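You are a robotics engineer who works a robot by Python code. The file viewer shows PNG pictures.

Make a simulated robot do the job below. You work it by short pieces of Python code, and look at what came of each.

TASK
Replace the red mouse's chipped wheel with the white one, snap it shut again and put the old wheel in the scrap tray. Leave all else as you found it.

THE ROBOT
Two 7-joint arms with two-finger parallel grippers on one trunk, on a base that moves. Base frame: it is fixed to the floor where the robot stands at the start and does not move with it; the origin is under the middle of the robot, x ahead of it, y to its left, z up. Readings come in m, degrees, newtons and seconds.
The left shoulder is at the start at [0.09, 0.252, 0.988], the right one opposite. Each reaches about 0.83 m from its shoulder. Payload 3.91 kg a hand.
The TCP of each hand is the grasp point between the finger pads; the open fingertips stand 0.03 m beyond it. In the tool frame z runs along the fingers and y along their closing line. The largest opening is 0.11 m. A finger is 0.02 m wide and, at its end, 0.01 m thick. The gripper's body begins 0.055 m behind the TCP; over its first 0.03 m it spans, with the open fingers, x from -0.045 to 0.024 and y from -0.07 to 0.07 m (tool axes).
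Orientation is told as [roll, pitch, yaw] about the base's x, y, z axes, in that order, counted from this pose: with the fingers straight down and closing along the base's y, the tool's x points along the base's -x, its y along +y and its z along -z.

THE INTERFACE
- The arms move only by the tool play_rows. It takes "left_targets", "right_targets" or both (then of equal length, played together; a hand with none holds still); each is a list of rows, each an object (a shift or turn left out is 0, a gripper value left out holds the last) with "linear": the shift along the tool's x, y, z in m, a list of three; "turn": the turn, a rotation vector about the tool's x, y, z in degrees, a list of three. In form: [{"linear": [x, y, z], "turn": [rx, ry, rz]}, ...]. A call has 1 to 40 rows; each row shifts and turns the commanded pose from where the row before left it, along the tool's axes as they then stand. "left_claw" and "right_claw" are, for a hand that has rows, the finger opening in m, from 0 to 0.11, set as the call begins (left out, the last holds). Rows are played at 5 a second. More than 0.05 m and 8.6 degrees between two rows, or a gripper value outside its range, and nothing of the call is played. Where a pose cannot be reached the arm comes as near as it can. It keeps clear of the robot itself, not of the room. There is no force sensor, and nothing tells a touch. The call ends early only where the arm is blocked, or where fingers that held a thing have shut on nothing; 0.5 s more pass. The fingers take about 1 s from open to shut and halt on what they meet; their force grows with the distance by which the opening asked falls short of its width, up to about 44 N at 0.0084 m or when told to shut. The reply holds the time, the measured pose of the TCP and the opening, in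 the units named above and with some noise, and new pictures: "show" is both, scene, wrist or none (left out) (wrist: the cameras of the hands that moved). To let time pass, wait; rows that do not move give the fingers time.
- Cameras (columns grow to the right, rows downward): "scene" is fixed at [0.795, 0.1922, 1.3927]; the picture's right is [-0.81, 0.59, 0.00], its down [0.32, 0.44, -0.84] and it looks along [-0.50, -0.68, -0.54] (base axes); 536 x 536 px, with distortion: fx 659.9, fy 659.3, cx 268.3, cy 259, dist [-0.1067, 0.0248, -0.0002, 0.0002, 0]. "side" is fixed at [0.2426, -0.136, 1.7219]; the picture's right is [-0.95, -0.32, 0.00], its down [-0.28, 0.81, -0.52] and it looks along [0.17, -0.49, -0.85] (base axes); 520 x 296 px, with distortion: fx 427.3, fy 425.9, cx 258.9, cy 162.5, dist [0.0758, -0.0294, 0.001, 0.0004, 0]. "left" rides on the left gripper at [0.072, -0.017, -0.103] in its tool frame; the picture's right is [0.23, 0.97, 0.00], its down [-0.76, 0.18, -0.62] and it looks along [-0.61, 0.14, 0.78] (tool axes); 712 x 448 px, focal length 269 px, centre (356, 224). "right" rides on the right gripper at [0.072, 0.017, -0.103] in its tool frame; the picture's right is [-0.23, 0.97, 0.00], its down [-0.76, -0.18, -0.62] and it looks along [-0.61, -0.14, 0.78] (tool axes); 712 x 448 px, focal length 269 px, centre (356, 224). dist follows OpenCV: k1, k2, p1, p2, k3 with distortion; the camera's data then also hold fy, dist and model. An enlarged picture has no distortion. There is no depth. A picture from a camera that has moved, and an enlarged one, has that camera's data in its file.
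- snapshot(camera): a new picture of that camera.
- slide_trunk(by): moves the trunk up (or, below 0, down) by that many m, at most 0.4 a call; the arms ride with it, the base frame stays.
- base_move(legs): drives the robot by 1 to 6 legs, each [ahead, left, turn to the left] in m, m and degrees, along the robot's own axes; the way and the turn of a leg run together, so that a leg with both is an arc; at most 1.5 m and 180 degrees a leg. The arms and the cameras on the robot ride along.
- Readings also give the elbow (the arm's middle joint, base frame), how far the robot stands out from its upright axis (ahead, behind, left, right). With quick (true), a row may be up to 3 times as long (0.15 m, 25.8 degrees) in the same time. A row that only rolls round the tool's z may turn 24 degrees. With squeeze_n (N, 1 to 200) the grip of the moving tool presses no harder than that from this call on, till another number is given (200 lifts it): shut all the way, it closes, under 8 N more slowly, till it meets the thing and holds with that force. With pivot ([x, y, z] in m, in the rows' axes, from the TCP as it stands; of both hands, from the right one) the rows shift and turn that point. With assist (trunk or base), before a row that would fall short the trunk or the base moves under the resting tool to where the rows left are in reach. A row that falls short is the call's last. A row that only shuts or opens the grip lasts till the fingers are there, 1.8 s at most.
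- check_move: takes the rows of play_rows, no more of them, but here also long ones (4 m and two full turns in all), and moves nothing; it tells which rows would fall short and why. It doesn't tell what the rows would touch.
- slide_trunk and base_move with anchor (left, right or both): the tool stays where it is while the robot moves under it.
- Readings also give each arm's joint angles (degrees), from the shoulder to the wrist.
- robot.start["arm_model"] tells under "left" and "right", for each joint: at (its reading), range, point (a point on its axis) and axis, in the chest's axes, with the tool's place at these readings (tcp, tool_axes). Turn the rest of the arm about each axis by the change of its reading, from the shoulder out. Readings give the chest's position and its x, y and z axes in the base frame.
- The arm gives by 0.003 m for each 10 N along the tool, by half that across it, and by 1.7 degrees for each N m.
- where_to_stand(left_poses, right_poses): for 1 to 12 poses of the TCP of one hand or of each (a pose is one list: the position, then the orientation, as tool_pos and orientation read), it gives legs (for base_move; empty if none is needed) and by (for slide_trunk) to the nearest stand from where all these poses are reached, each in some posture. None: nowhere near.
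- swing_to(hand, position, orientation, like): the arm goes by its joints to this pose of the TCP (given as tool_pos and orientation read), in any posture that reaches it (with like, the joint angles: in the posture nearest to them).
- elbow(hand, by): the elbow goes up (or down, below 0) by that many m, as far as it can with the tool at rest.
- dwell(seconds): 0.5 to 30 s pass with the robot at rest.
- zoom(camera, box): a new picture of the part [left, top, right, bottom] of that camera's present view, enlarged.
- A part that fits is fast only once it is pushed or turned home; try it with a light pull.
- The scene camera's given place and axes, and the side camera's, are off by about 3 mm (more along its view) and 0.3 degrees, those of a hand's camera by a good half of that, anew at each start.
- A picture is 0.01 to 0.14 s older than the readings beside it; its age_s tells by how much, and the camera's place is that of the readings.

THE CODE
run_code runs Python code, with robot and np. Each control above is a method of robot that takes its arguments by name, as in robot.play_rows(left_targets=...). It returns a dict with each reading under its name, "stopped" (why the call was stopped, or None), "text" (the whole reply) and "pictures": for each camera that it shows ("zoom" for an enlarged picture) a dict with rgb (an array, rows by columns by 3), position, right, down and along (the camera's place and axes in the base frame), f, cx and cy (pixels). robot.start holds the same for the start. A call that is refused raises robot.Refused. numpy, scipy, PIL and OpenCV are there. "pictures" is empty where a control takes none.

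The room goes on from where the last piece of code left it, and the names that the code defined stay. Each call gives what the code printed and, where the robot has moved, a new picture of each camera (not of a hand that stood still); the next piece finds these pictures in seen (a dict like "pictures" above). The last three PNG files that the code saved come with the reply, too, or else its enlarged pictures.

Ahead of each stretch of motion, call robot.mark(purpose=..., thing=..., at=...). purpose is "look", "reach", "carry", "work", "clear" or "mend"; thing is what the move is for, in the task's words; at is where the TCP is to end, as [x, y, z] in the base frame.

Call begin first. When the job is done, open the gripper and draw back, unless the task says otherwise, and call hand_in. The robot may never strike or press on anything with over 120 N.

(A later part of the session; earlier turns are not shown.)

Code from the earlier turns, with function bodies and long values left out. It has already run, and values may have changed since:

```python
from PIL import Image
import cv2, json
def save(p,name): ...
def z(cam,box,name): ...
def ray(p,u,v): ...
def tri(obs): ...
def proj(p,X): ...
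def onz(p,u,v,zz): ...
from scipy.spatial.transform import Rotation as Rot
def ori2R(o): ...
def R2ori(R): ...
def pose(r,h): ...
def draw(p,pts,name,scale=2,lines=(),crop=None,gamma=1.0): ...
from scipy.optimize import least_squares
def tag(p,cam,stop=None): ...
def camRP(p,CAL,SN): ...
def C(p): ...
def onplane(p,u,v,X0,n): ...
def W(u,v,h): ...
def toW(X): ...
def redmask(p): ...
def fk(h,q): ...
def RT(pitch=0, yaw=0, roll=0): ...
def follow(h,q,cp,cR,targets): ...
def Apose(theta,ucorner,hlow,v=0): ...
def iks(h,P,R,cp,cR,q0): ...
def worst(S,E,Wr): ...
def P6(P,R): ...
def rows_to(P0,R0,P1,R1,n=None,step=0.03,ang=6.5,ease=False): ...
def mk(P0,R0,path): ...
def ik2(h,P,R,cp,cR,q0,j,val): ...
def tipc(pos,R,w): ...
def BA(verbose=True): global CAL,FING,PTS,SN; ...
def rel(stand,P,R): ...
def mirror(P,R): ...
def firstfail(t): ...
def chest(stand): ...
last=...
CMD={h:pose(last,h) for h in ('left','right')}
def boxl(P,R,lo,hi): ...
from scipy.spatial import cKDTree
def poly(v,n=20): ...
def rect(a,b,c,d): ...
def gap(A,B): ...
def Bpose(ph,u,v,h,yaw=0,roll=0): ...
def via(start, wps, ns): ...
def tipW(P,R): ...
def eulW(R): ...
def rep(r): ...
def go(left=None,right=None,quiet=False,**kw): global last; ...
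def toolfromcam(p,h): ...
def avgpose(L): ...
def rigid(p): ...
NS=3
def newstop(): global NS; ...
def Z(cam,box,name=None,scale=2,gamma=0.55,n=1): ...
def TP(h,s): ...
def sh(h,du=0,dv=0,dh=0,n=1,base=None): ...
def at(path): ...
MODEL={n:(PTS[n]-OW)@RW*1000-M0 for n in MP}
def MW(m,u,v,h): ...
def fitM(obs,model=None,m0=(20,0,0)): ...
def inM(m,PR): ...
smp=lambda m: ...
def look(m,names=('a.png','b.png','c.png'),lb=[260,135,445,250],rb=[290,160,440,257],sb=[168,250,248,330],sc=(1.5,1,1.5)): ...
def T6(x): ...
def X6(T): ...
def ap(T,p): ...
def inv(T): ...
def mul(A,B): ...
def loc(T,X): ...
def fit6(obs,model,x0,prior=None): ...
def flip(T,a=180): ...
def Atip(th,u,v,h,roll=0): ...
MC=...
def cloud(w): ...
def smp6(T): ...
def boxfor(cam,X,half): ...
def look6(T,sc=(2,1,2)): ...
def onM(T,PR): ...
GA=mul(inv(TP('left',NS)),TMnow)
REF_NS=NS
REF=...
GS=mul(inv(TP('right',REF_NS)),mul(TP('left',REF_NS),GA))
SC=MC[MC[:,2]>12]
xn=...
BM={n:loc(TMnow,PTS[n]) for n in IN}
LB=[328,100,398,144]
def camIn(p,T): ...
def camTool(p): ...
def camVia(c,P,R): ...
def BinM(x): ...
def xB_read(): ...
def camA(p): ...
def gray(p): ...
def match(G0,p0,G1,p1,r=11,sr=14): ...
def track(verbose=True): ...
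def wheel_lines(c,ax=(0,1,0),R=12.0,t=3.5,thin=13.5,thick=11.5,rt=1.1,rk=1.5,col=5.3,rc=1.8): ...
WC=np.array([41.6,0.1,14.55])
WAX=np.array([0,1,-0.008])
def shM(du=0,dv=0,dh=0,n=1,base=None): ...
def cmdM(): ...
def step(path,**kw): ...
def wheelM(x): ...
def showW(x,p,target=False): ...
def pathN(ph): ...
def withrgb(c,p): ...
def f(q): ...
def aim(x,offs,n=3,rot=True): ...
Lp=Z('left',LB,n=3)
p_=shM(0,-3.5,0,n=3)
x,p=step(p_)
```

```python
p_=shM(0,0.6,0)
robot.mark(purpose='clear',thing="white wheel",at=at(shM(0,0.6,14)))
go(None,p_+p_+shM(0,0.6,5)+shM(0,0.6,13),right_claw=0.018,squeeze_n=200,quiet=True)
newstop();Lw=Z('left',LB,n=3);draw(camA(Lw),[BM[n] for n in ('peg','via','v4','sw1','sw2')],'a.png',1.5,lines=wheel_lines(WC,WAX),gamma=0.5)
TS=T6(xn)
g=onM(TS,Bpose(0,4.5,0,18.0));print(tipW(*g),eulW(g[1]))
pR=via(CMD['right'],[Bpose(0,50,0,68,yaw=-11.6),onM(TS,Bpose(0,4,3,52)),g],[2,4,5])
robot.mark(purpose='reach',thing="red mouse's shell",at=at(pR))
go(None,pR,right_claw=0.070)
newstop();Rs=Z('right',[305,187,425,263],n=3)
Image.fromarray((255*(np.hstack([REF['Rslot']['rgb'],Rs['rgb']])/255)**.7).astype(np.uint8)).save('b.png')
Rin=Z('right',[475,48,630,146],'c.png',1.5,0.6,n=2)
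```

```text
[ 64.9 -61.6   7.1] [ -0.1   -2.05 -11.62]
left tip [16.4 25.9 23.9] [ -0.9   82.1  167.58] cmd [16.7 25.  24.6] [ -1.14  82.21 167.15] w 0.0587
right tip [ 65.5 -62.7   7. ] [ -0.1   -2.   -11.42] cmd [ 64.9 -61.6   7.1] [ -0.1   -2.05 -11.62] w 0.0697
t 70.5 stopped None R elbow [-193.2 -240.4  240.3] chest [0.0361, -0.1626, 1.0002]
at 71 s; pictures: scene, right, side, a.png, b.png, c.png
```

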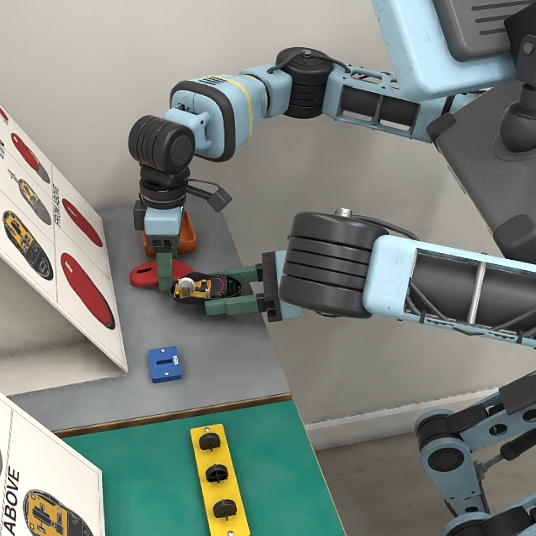

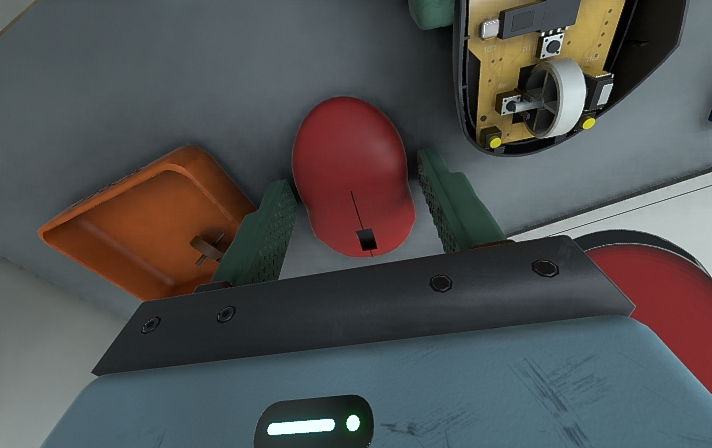

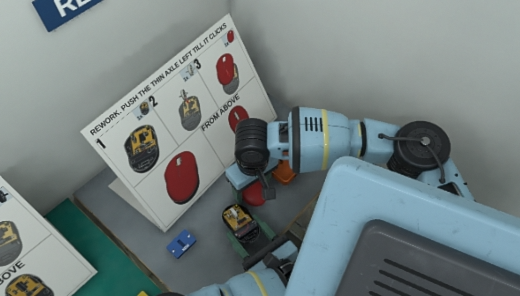

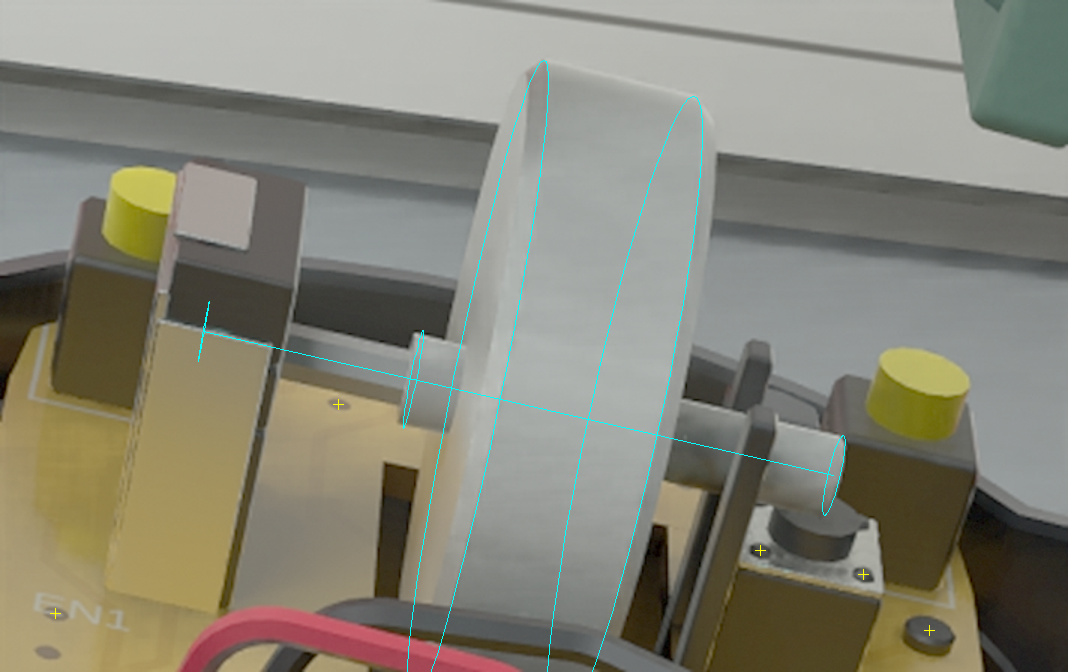

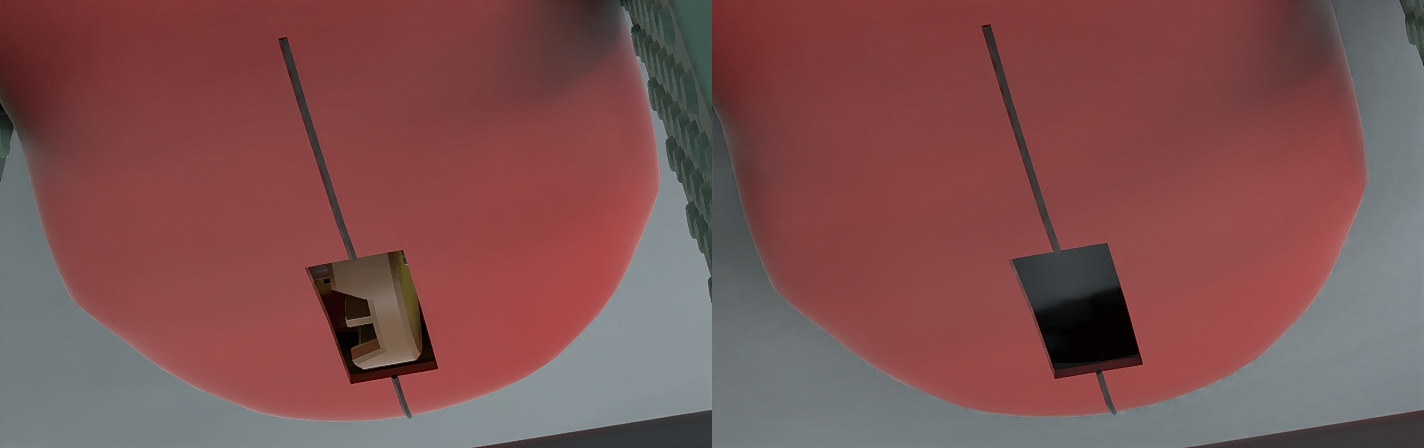

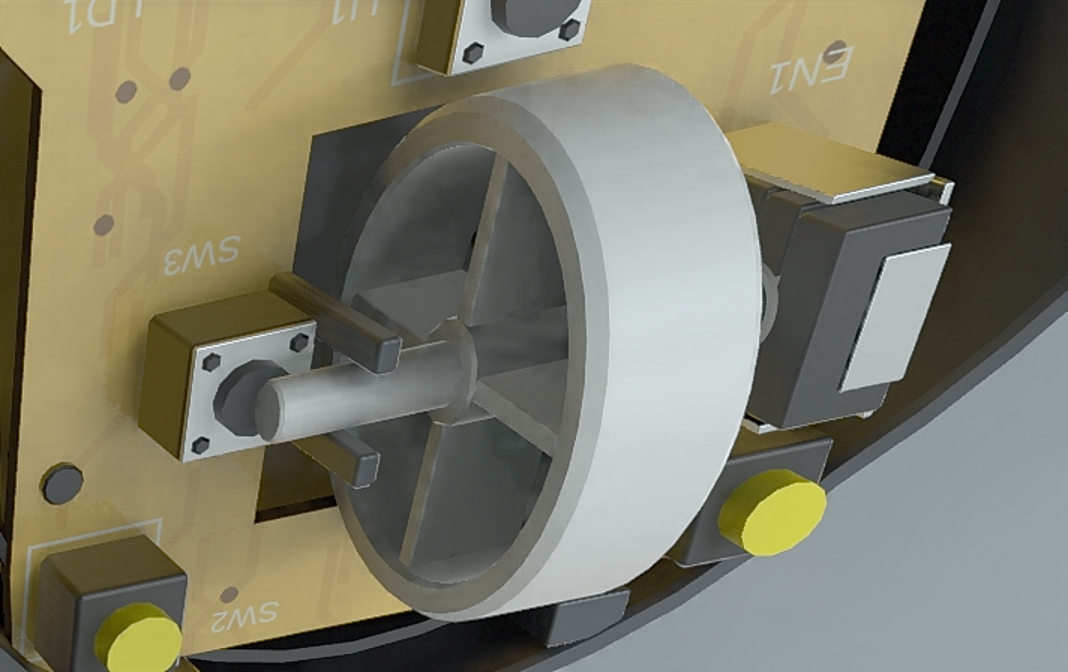

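```python
go(None,sh('right',n=2),right_claw=0.050,quiet=True);print(last['right_gripper_width'])
newstop();TMnow=mul(TP('left',NS),GA)
hov=onM(TMnow,Bpose(0,4.5,0,18.2+9))
pR=via(CMD['right'],[Bpose(-2,64.5,-61.6,18,yaw=-11.6),Bpose(-1.5,61,-59,48,yaw=-11.6),Bpose(-0.5,38,-28,73,yaw=-11.6),onM(TMnow,Bpose(0,6,-3,49)),onM(TMnow,Bpose(0,4.5,0,38)),hov],[2,3,3,3,2,3])
base_c=ap(TMnow,MC[MC[:,2]<np.where((MC[:,0]>29)&(MC[:,0]<54)&(abs(MC[:,1])<5),28,np.where((MC[:,0]>15)&(MC[:,0]<50),19,13))]);ca=ap(TP('left',NS),cloud(59));tree=cKDTree(np.vstack([base_c,ca]))
print([(round(tree.query(ap(mul(b,GS),SC))[0].min()*1000),round(tree.query(ap(b,cloud(59)))[0].min()*1000)) for b in pR])
robot.mark(purpose='carry',thing="red mouse's shell",at=at(pR))
go(None,pR);newstop();print(xB_read().round(2))
BOX=dict(L=('left',[240,75,490,232]),Lslot=('left',[335,64,405,108]),Lrear=('left',[300,180,420,256]),R=('right',[220,92,490,262]),Rslot=('right',[305,187,425,263]),S=('scene',[165,245,249,329]),Snose=('scene',[165,264,209,308]))
NOW={k:Z(*v,n=3) for k,v in BOX.items()}
def pair(k,name,g=0.55,sc=1,vert=False):
    a=(np.vstack if vert else np.hstack)([REF[k]['rgb'],NOW[k]['rgb']]);im=Image.fromarray((255*(a/255)**g).astype(np.uint8));im.resize((int(im.width*sc),int(im.height*sc)),Image.BICUBIC).save(name)
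pair('Rslot','a.png');pair('Lslot','b.png');pair('S','c.png',sc=1.5)
```

```text
0.0587
[(25, 12), (23, 12), (22, 11), (21, 11), (19, 14), (18, 17), (21, 26), (29, 32), (30, 36), (28, 32), (25, 32), (20, 28), (13, 21), (9, 16), (4, 12), (3, 10)]
left tip [16.3 26.  23.9] [ -0.9   82.1  167.58] cmd [16.7 25.  24.6] [ -1.14  82.21 167.15] w 0.0587
right tip [ 8.9 27.2 52.4] [  0.2   -0.3  -11.42] cmd [ 9.3 26.7 51.5] [  0.22  -0.18 -11.56] w 0.0587
t 74.9 stopped None R elbow [-187.3 -211.1  269.3] chest [0.0362, -0.1608, 0.9983]
[ 3.72  0.3  27.86 -0.04 -0.12  0.13]
at 75 s; pictures: scene, right, side, a.png, b.png, c.png
```

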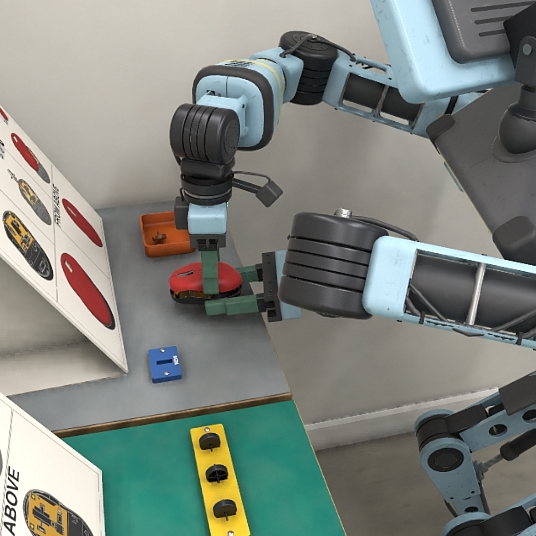

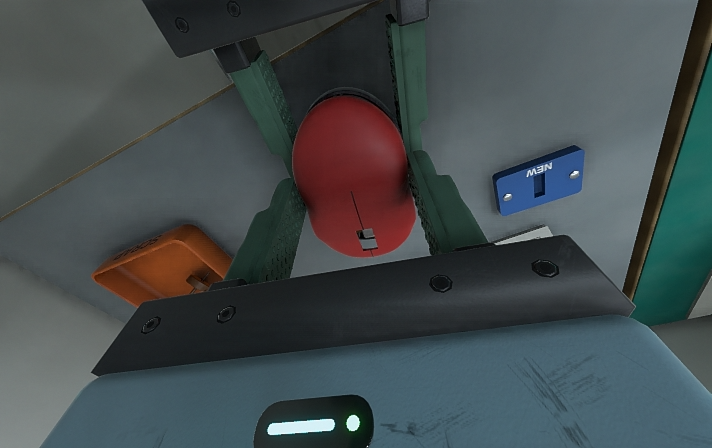

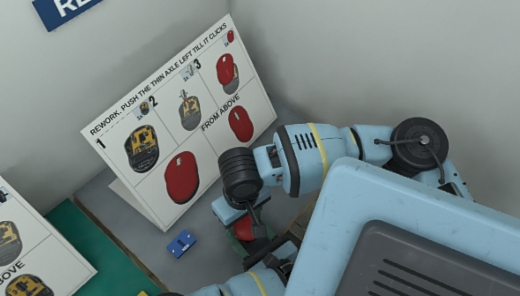

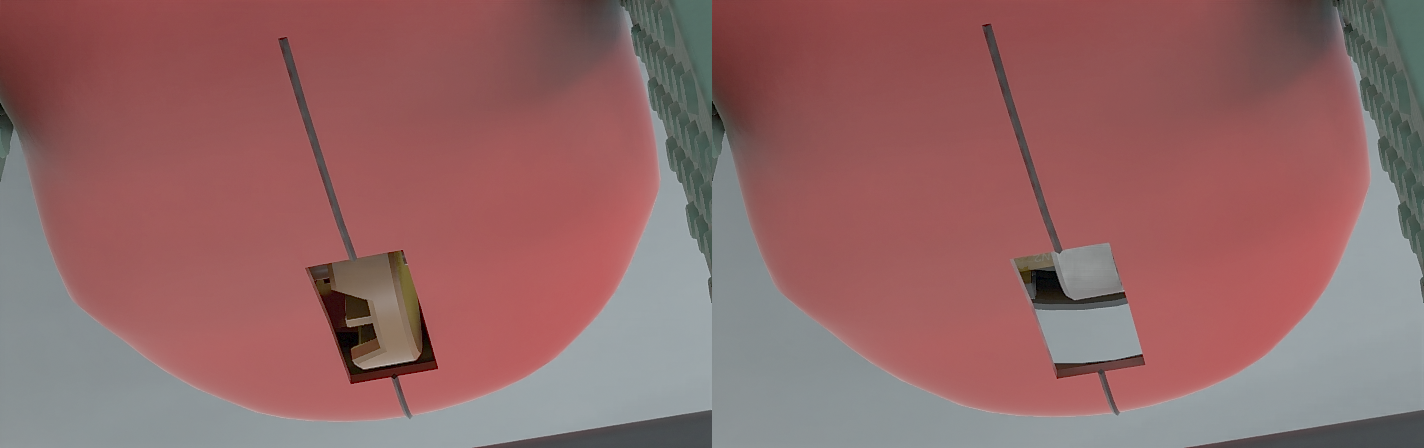

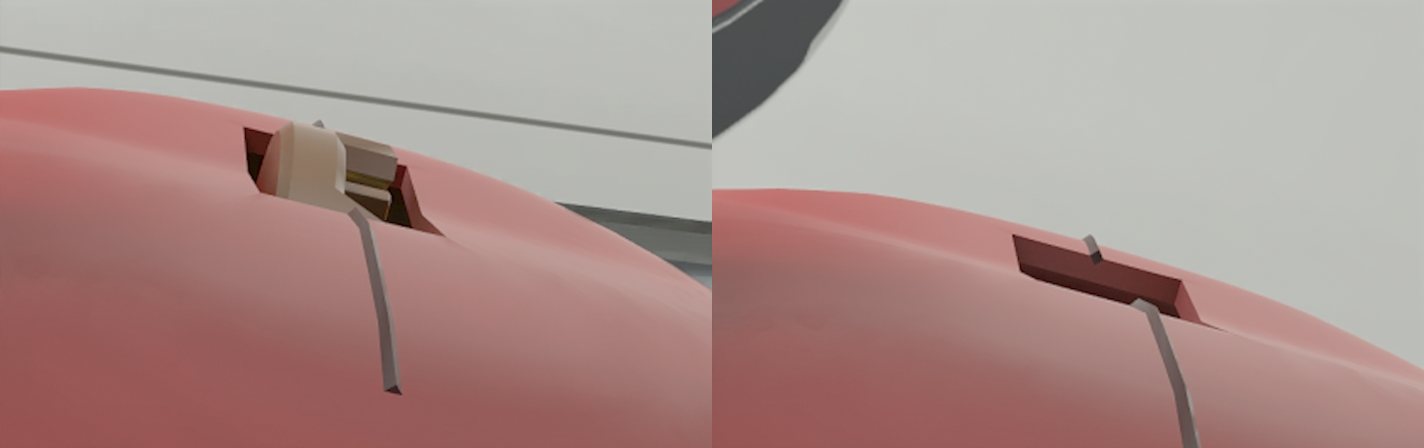

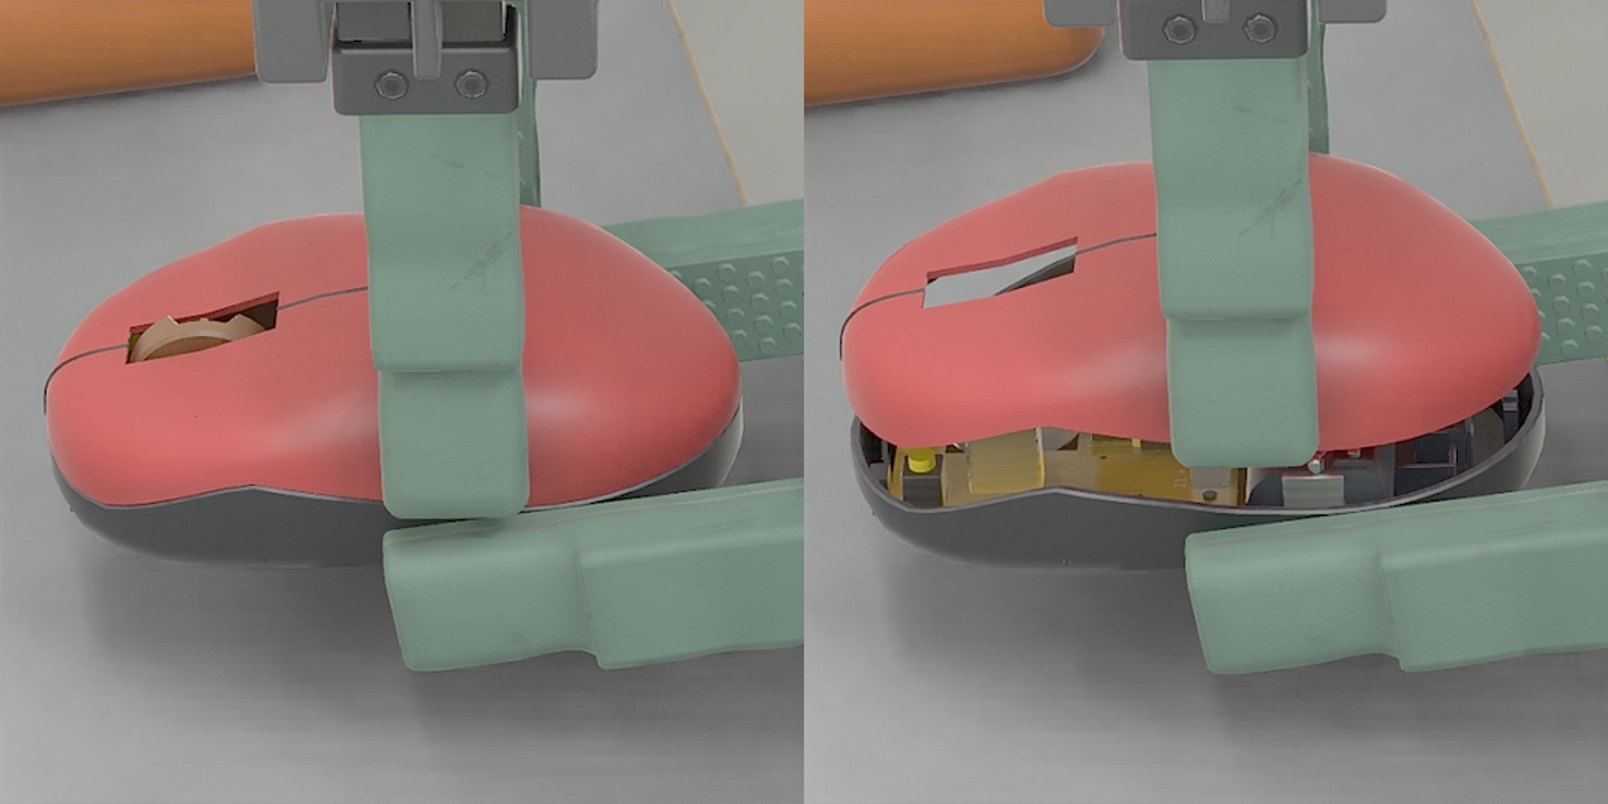

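```python
NOW['Ls2']=Z('left',[335,76,405,120],n=3)
pair('Lrear','a.png',g=0.45);pair('Snose','c.png',sc=1.5)
draw(NOW['Ls2'],[],'b.png',1,gamma=0.55)
def red(p):
    a=np.asarray(p['rgb'],np.float32);return cv2.GaussianBlur(np.clip(a[...,0]-a[...,1],0,255),(0,0),0.7)
for k,pts in (('S',[(48,340),(178,373),(387,360),(273,443),(400,442)]),):
    for q in pts: m,sc=match(gray(REF[k]),q,gray(NOW[k]),q,r=9,sr=6);print('base',q,(m-q).round(2),round(sc,2))
for q in [(84,242),(87,218.5),(186.5,194),(184,218),(30,270),(490,245),(170,152),(350,137)]:
    m,sc=match(red(REF['S']),q,red(NOW['S']),np.array(q)+[-4,-36],r=8,sr=5);print('shell',q,(m-q).round(2),round(sc,2))
```

```text
base (48, 340) [-1.02  2.14] 1.0
base (178, 373) [-2.21  2.57] 0.97
base (387, 360) [-0.9   1.65] 0.94
base (273, 443) [-0.93  2.08] 0.99
base (400, 442) [-1.33  1.9 ] 0.99
shell (84, 242) [ -4.21 -37.25] 1.0
shell (87, 218.5) [ -4.46 -35.8 ] 0.99
shell (186.5, 194) [ -3.94 -36.73] 0.99
shell (184, 218) [ -4.03 -37.22] 1.0
shell (30, 270) [ -5.57 -34.66] 0
shell (490, 245) [ -4. -36.] 0
shell (170, 152) [ -5. -34.] 1.0
shell (350, 137) [ -4. -36.] 0
at 75 s; pictures: a.png, c.png, b.png
```

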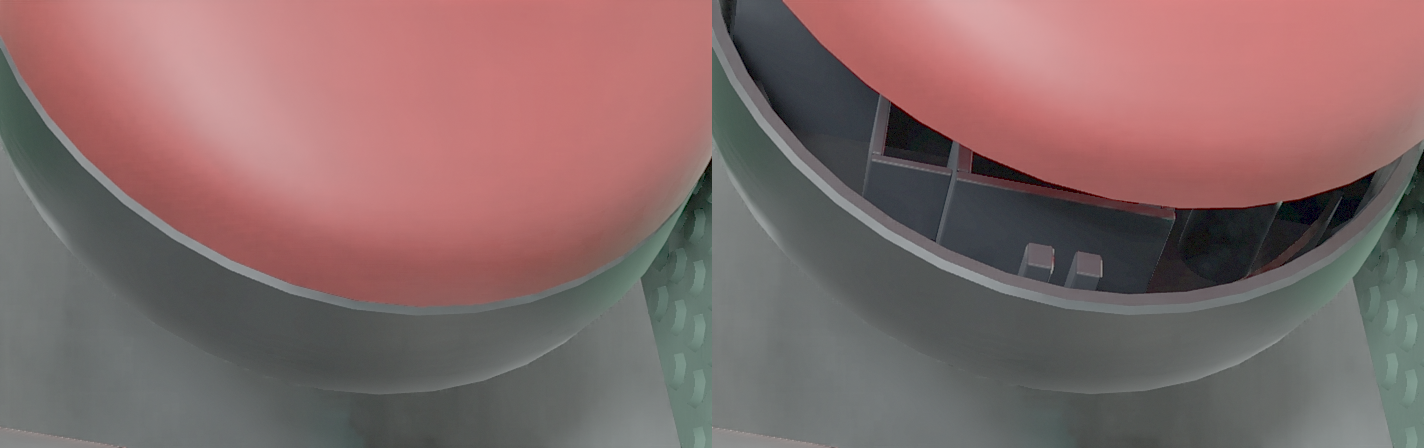

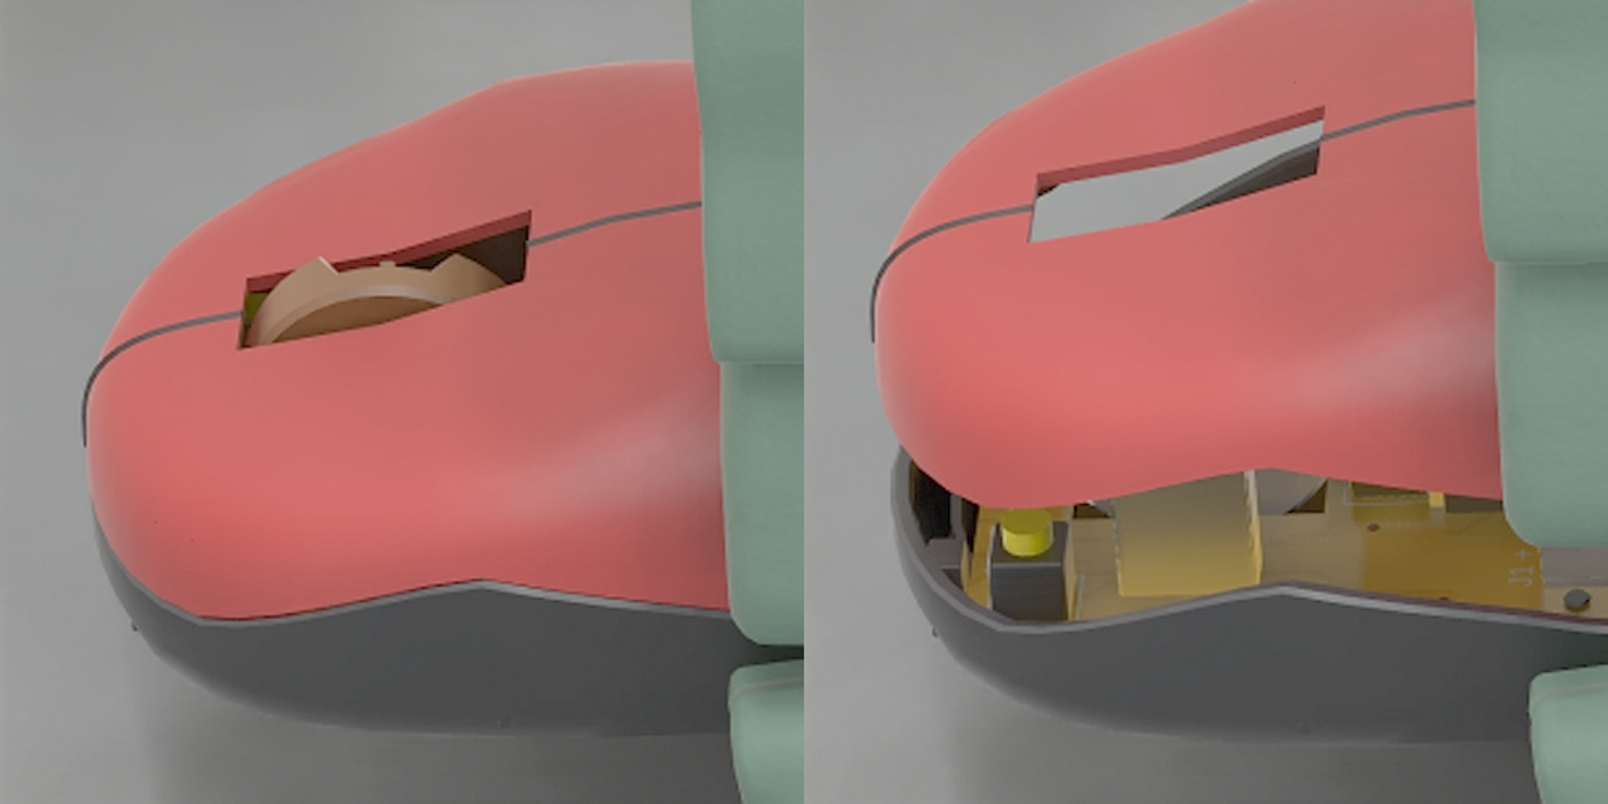

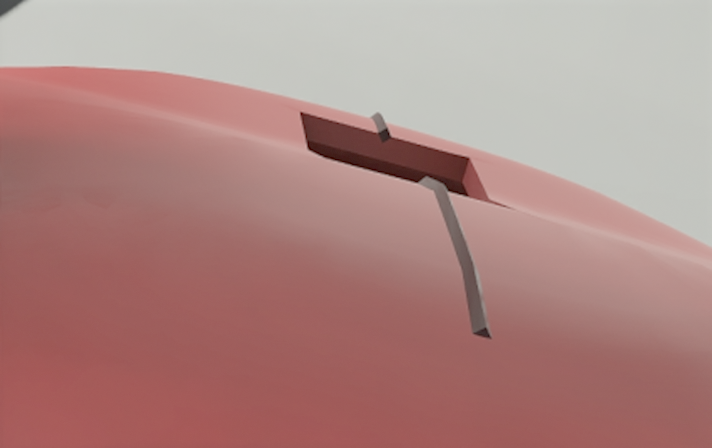

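```python
TMref=mul(TP('left',REF_NS),GA)
SM=dict(MODEL);SM['nose']=np.array([69.5,0,12.5])
rim=np.array([(np.interp(abs(v),[0,4,8,13,19.3,23.2,26.1],[-38.9,-38.55,-37.5,-35,-30,-25,-20]),v,13.0) for v in np.linspace(-24,24,97)])
def rimrow(p,col):
    rr=red(p)[:,col];th=0.5*np.percentile(rr[rr>15],30);i=np.nonzero(rr>th)[0].max();return i+.5+(rr[i]-th)/(rr[i]-rr[i+1])
def shelloff(Lnow,lp,Snow,sp,boff,Lrear):
    cLr,cLn=camA(REF['Lslot']),camA(Lnow);cS=camIn(REF['Snose'],TMref);cR=camA(REF['Lrear'])
    lr=dict(sFL=(243.5,127),sFR=(406,168),line=(392.5,389));sr=dict(sFL=(236.5,350),sFR=(246.5,278.5),sRR=(532,210.5),sRL=(524.5,280),nose=(85.5,447))
    cols=[150,250,350,450,550,620];dr=np.array([rimrow(Lrear,c)-rimrow(REF['Lrear'],c) for c in cols])
    def f(q):
        Q=Rot.from_euler('xyz',q[3:],degrees=True).as_matrix();mv=lambda X:(X-[4.5,0,13])@Q.T+[4.5,0,13]+q[:3]
        r=[(proj(cLn,mv(SM[n]))-lp[n])-(proj(cLr,SM[n])-lr[n]) for n in lp]
        r+=[(proj(cS,mv(SM[n]))-proj(cS,SM[n]))-((np.array(sp[n])-sr[n])/1.5-boff) for n in sp]
        a,b=proj(cR,mv(rim))[::-1],proj(cR,rim)[::-1]
        r.append(np.interp(cols,a[:,0],a[:,1])-np.interp(cols,b[:,0],b[:,1])-dr)
        r.append([q[3]/0.3]);return np.concatenate(r)
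    s=least_squares(f,np.zeros(6));print('shell off',s.x.round(2),s.fun.round(1),np.sqrt(np.diag(np.linalg.inv(s.jac.T@s.jac))).round(2));return s.x
m,sc=match(gray(REF['Snose']),(91,419),gray(NOW['Snose']),(91,419),r=14,sr=8);boff=m-[91,419];print(boff)
so=shelloff(NOW['Ls2'],dict(sFL=(300.5,112.5),sFR=(470,158.5),line=(482,333)),NOW['Snose'],dict(sFL=(223,243.5),sFR=(233,174.5),sRR=(521,105.5),sRL=(513,173),nose=(69.5,342)),boff,NOW['Lrear'])
```

```text
[-2.36512579  3.87784933]
shell off [ 0.   -1.4   9.56 -0.51 -0.81  0.75] [ -2.    1.2  -1.5  -3.    7.1  10.6   3.1  -0.2   2.   -2.    2.3  -0.7
   3.7   0.8   2.1  -1.5   0.3   1.7   5.4   0.2  -9.5 -18.1  -1.7] [0.05 0.08 0.04 0.22 0.04 0.07]
at 75 s; pictures: none, as the robot has not moved
```

```python
cols=[100,150,200,250,300,350,400,450,500,550,620]
print([round(rimrow(REF['Lrear'],c),1) for c in cols],[round(rimrow(NOW['Lrear'],c),1) for c in cols])
b=proj(camA(REF['Lrear']),rim)[::-1];print(np.interp(cols,b[:,0],b[:,1]).round(1))
def shelloff(Lnow,lp,Snow,sp,boff,Lrear,cols=(250,300,350,400),wr=0.5):
    cLr,cLn=camA(REF['Lslot']),camA(Lnow);cS=camIn(REF['Snose'],TMref);cR=camA(REF['Lrear'])
    lr=dict(sFL=(243.5,127),sFR=(406,168),line=(392.5,389));sr=dict(sFL=(236.5,350),sFR=(246.5,278.5),sRR=(532,210.5),sRL=(524.5,280),nose=(85.5,447))
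    dr=np.array([rimrow(Lrear,c)-rimrow(REF['Lrear'],c) for c in cols])
    def f(q):
        Q=Rot.from_euler('xyz',q[3:],degrees=True).as_matrix();mv=lambda X:(X-[4.5,0,13])@Q.T+[4.5,0,13]+q[:3]
        r=[(proj(cLn,mv(SM[n]))-lp[n])-(proj(cLr,SM[n])-lr[n]) for n in lp]
        r+=[2*((proj(cS,mv(SM[n]))-proj(cS,SM[n]))-((np.array(sp[n])-sr[n])/1.5-boff)) for n in sp]
        a,b=proj(cR,mv(rim))[::-1],proj(cR,rim)[::-1]
        r.append(wr*(np.interp(cols,a[:,0],a[:,1])-np.interp(cols,b[:,0],b[:,1])-dr))
        r.append([q[3]/0.3]);return np.concatenate(r)
    s=least_squares(f,np.zeros(6));print('shell off',s.x.round(2),s.fun.round(1),np.sqrt(np.diag(np.linalg.inv(s.jac.T@s.jac))).round(2));return s.x
args=(NOW['Ls2'],dict(sFL=(300.5,112.5),sFR=(470,158.5),line=(482,333)),NOW['Snose'],dict(sFL=(223,243.5),sFR=(233,174.5),sRR=(521,105.5),sRL=(513,173),nose=(69.5,342)),boff,NOW['Lrear'])
so0=shelloff(*args,wr=0.0);so=shelloff(*args)
```

```text
[np.float64(170.4), np.float64(210.6), np.float64(242.7), np.float64(267.0), np.float64(285.0), np.float64(297.3), np.float64(302.0), np.float64(297.7), np.float64(286.6), np.float64(267.4), np.float64(226.2)] [np.float64(34.2), np.float64(80.6), np.float64(116.3), np.float64(145.3), np.float64(167.6), np.float64(185.5), np.float64(198.6), np.float64(204.8), np.float64(206.9), np.float64(203.2), np.float64(187.7)]
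[154.4 195.2 228.9 256.  275.1 287.7 294.9 296.5 291.3 280.2 248.8]
shell off [ 0.25 -0.78  9.72  0.42 -0.43  0.06] [-0.3  0.7 -0.9  0.1  0.4 -0.3 -0.1 -0.3 -0.  -1.8 -0.5  0.5  0.1  1.3
  0.4 -0.6 -0.  -0.  -0.  -0.   1.4] [0.03 0.08 0.03 0.2  0.05 0.07]
shell off [ 0.25 -0.76  9.68  0.45 -0.48  0.05] [-0.3  0.5 -0.9  0.  -0.1  0.9  0.  -0.4  0.1 -1.9 -0.2  0.8  0.4  1.5
  0.3 -0.9 -1.6 -0.7 -0.3 -1.6  1.5] [0.03 0.08 0.03 0.2  0.04 0.07]
at 75 s; pictures: none, as the robot has not moved
```

```python
TMnow=mul(TP('left',NS),GA)
def shellmove(so,hto,n=3,k=1.0):
    Q=Rot.from_euler('xyz',-so[3:]*[0.5,1,1],degrees=True).as_matrix();Qw=TMnow[1]@Q@TMnow[1].T
    piv=ap(TMnow,np.array([4.5,0,13])+so[:3]);d=TMnow[1]@np.array([-so[0]*k,-so[1]*k,hto-so[2]])/1000
    P,R=CMD['right'];return rows_to(P,R,piv+d+Qw@(P-piv),Qw@R,n=n)
p_=shellmove(so,3.2,k=1.1)
robot.mark(purpose='carry',thing="red mouse's shell",at=at(p_))
go(None,p_);newstop();print(xB_read().round(2))
BOX['Lslot']=('left',[335,92,405,136]);BOX['L']=('left',[240,95,490,252])
NOW={k:Z(*v,n=3) for k,v in BOX.items()}
pair('Rslot','a.png');pair('Lslot','b.png');pair('Snose','c.png',sc=1.5)
m,sc=match(gray(REF['Snose']),(91,419),gray(NOW['Snose']),(91,419),r=14,sr=10);boff=m-[91,419];print(boff)
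```

```text
left tip [16.4 26.  23.9] [ -0.9   82.1  167.58] cmd [16.7 25.  24.6] [ -1.14  82.21 167.15] w 0.0587
right tip [10.5 26.7 44.9] [  0.2    0.1  -11.32] cmd [ 9.2 27.7 45.1] [ -0.01   0.31 -11.61] w 0.0587
t 75.9 stopped None R elbow [-185.9 -212.   269.2] chest [0.0362, -0.1608, 0.9983]
[ 5.51  0.06 20.57  0.02  0.34  0.2 ]
[-2.11758111  4.08548667]
at 76 s; pictures: scene, right, side, a.png, b.png, c.png
```

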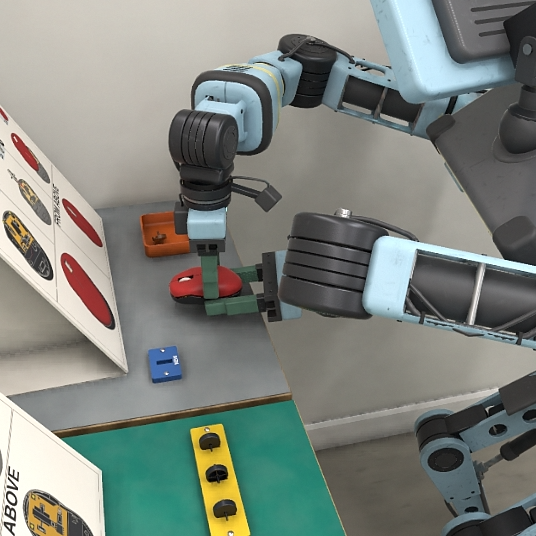

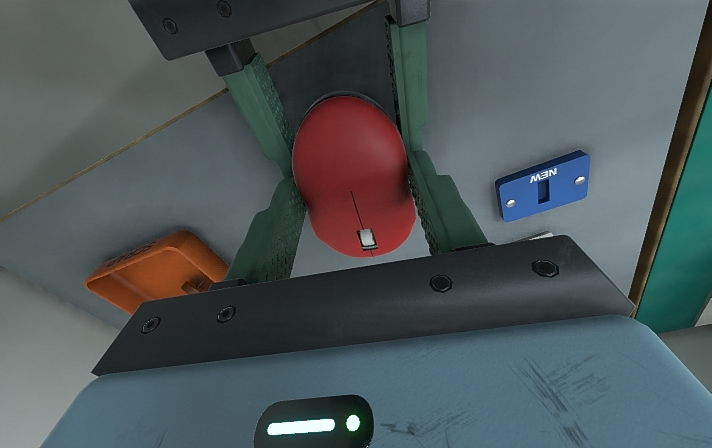

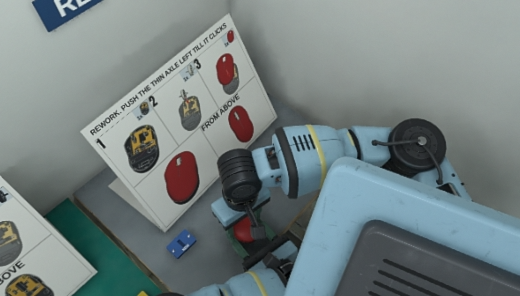

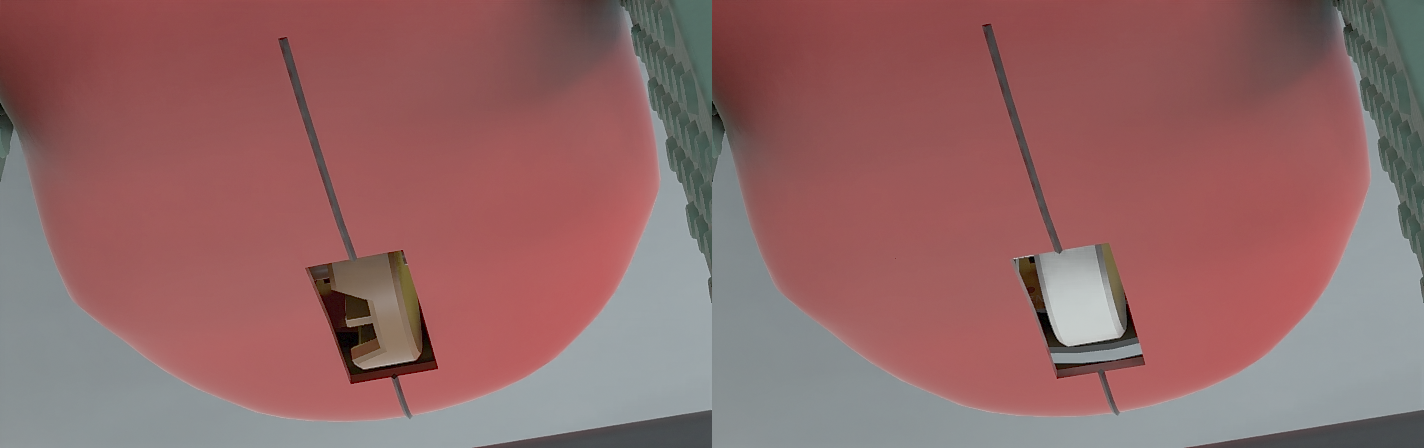

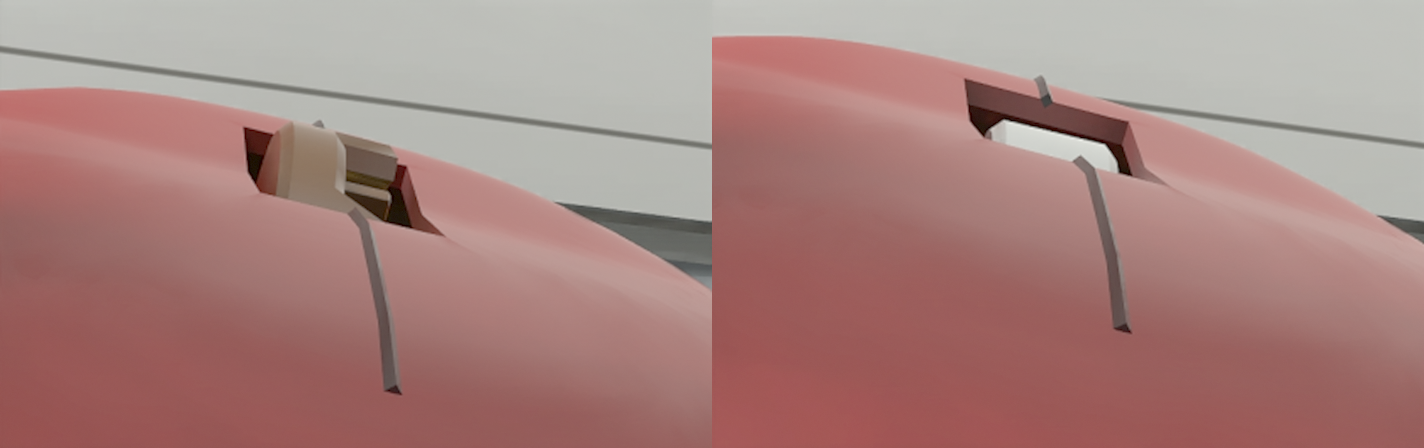

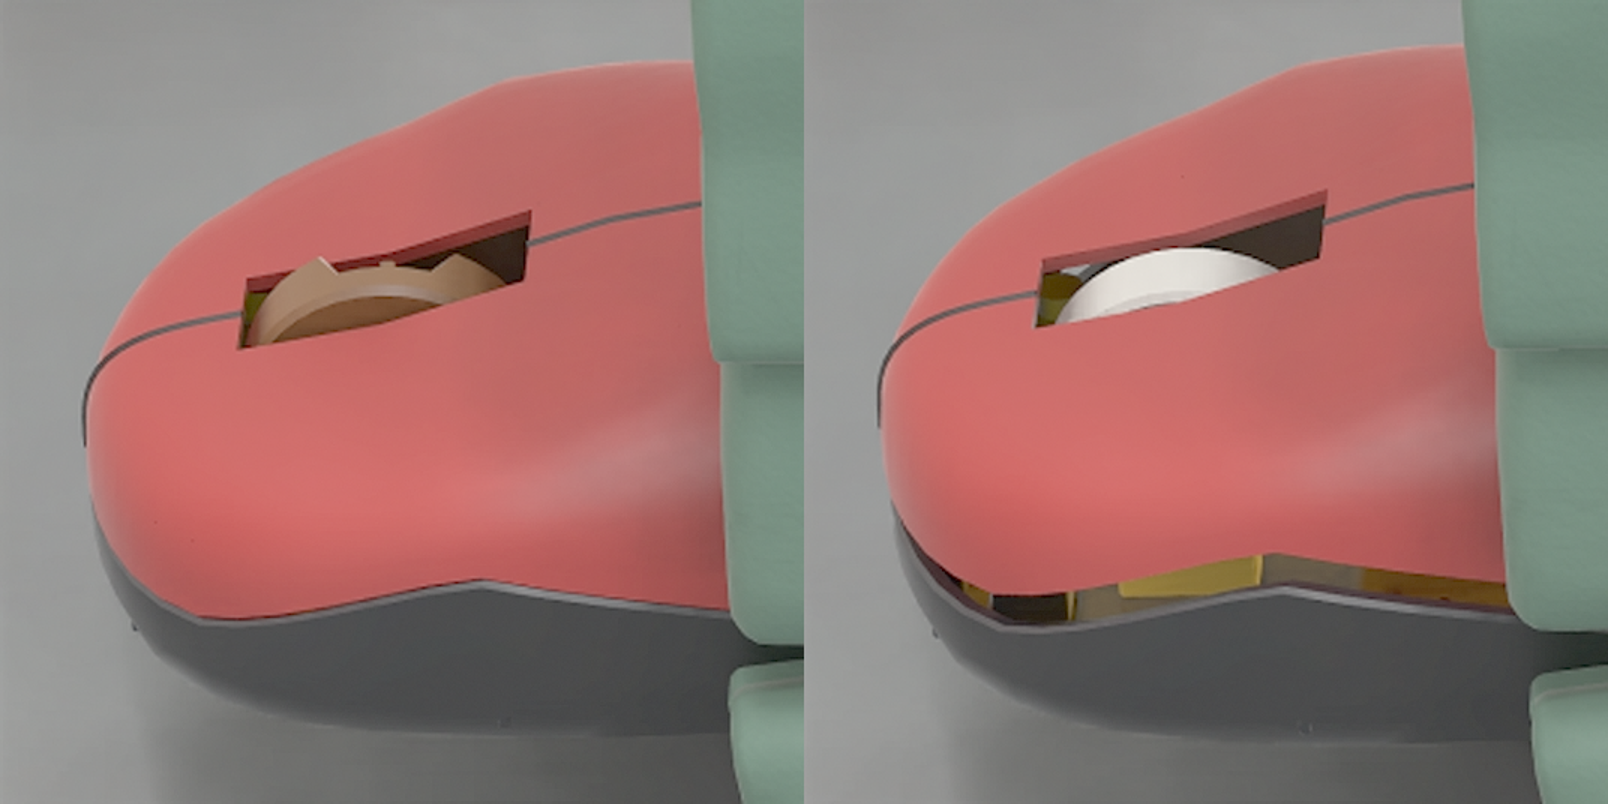

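```python
so=shelloff(NOW['Lslot'],dict(sFL=(252,78.5),sFR=(417,122),line=(410,327)),NOW['Snose'],dict(sFL=(228.5,329),sFR=(238.5,259),sRR=(524,189.5),sRL=(516,257.5),nose=(75.5,429)),boff,NOW['Lrear'])
if np.abs(so[:2]).max()<0.8:
    p1=shellmove(so,1.4,n=1);p_=p1+shM(0,0,-5.4,n=5,base=p1[-1])
    SEAT=shM(0,0,-1.4,base=p1[-1])[0]
    robot.mark(purpose='work',thing="red mouse's shell",at=at(p_))
    go(None,p_);newstop();print(xB_read().round(2))
    NOW={k:Z(*v,n=3) for k,v in BOX.items()}
    pair('Lrear','a.png',g=.45);pair('Lslot','b.png');pair('Snose','c.png',sc=1.5)
```

```text
shell off [0.23 0.17 2.66 0.45 0.03 0.07] [-0.   0.5 -1.2  0.   0.2  0.5 -0.7  0.2 -0.8 -0.6 -0.2  0.3  0.6  1.1
  1.4 -1.7 -0.3 -0.7 -0.6 -0.9  1.5] [0.03 0.08 0.03 0.2  0.04 0.07]
left tip [17.8 26.3 21.7] [ -1.9   81.9  166.48] cmd [16.7 25.  24.6] [ -1.14  82.21 167.15] w 0.0587
right tip [ 9.3 27.2 41.8] [ -0.3    0.2  -11.42] cmd [ 9.  27.6 38.4] [ -0.23   0.28 -11.69] w 0.0587
t 77.4 stopped None R elbow [-185.9 -209.6  265.6] chest [0.0362, -0.1608, 0.9983]
[ 3.41 -0.   18.69 -0.68  0.13  0.18]
at 77 s; pictures: scene, right, side, a.png, b.png, c.png
```

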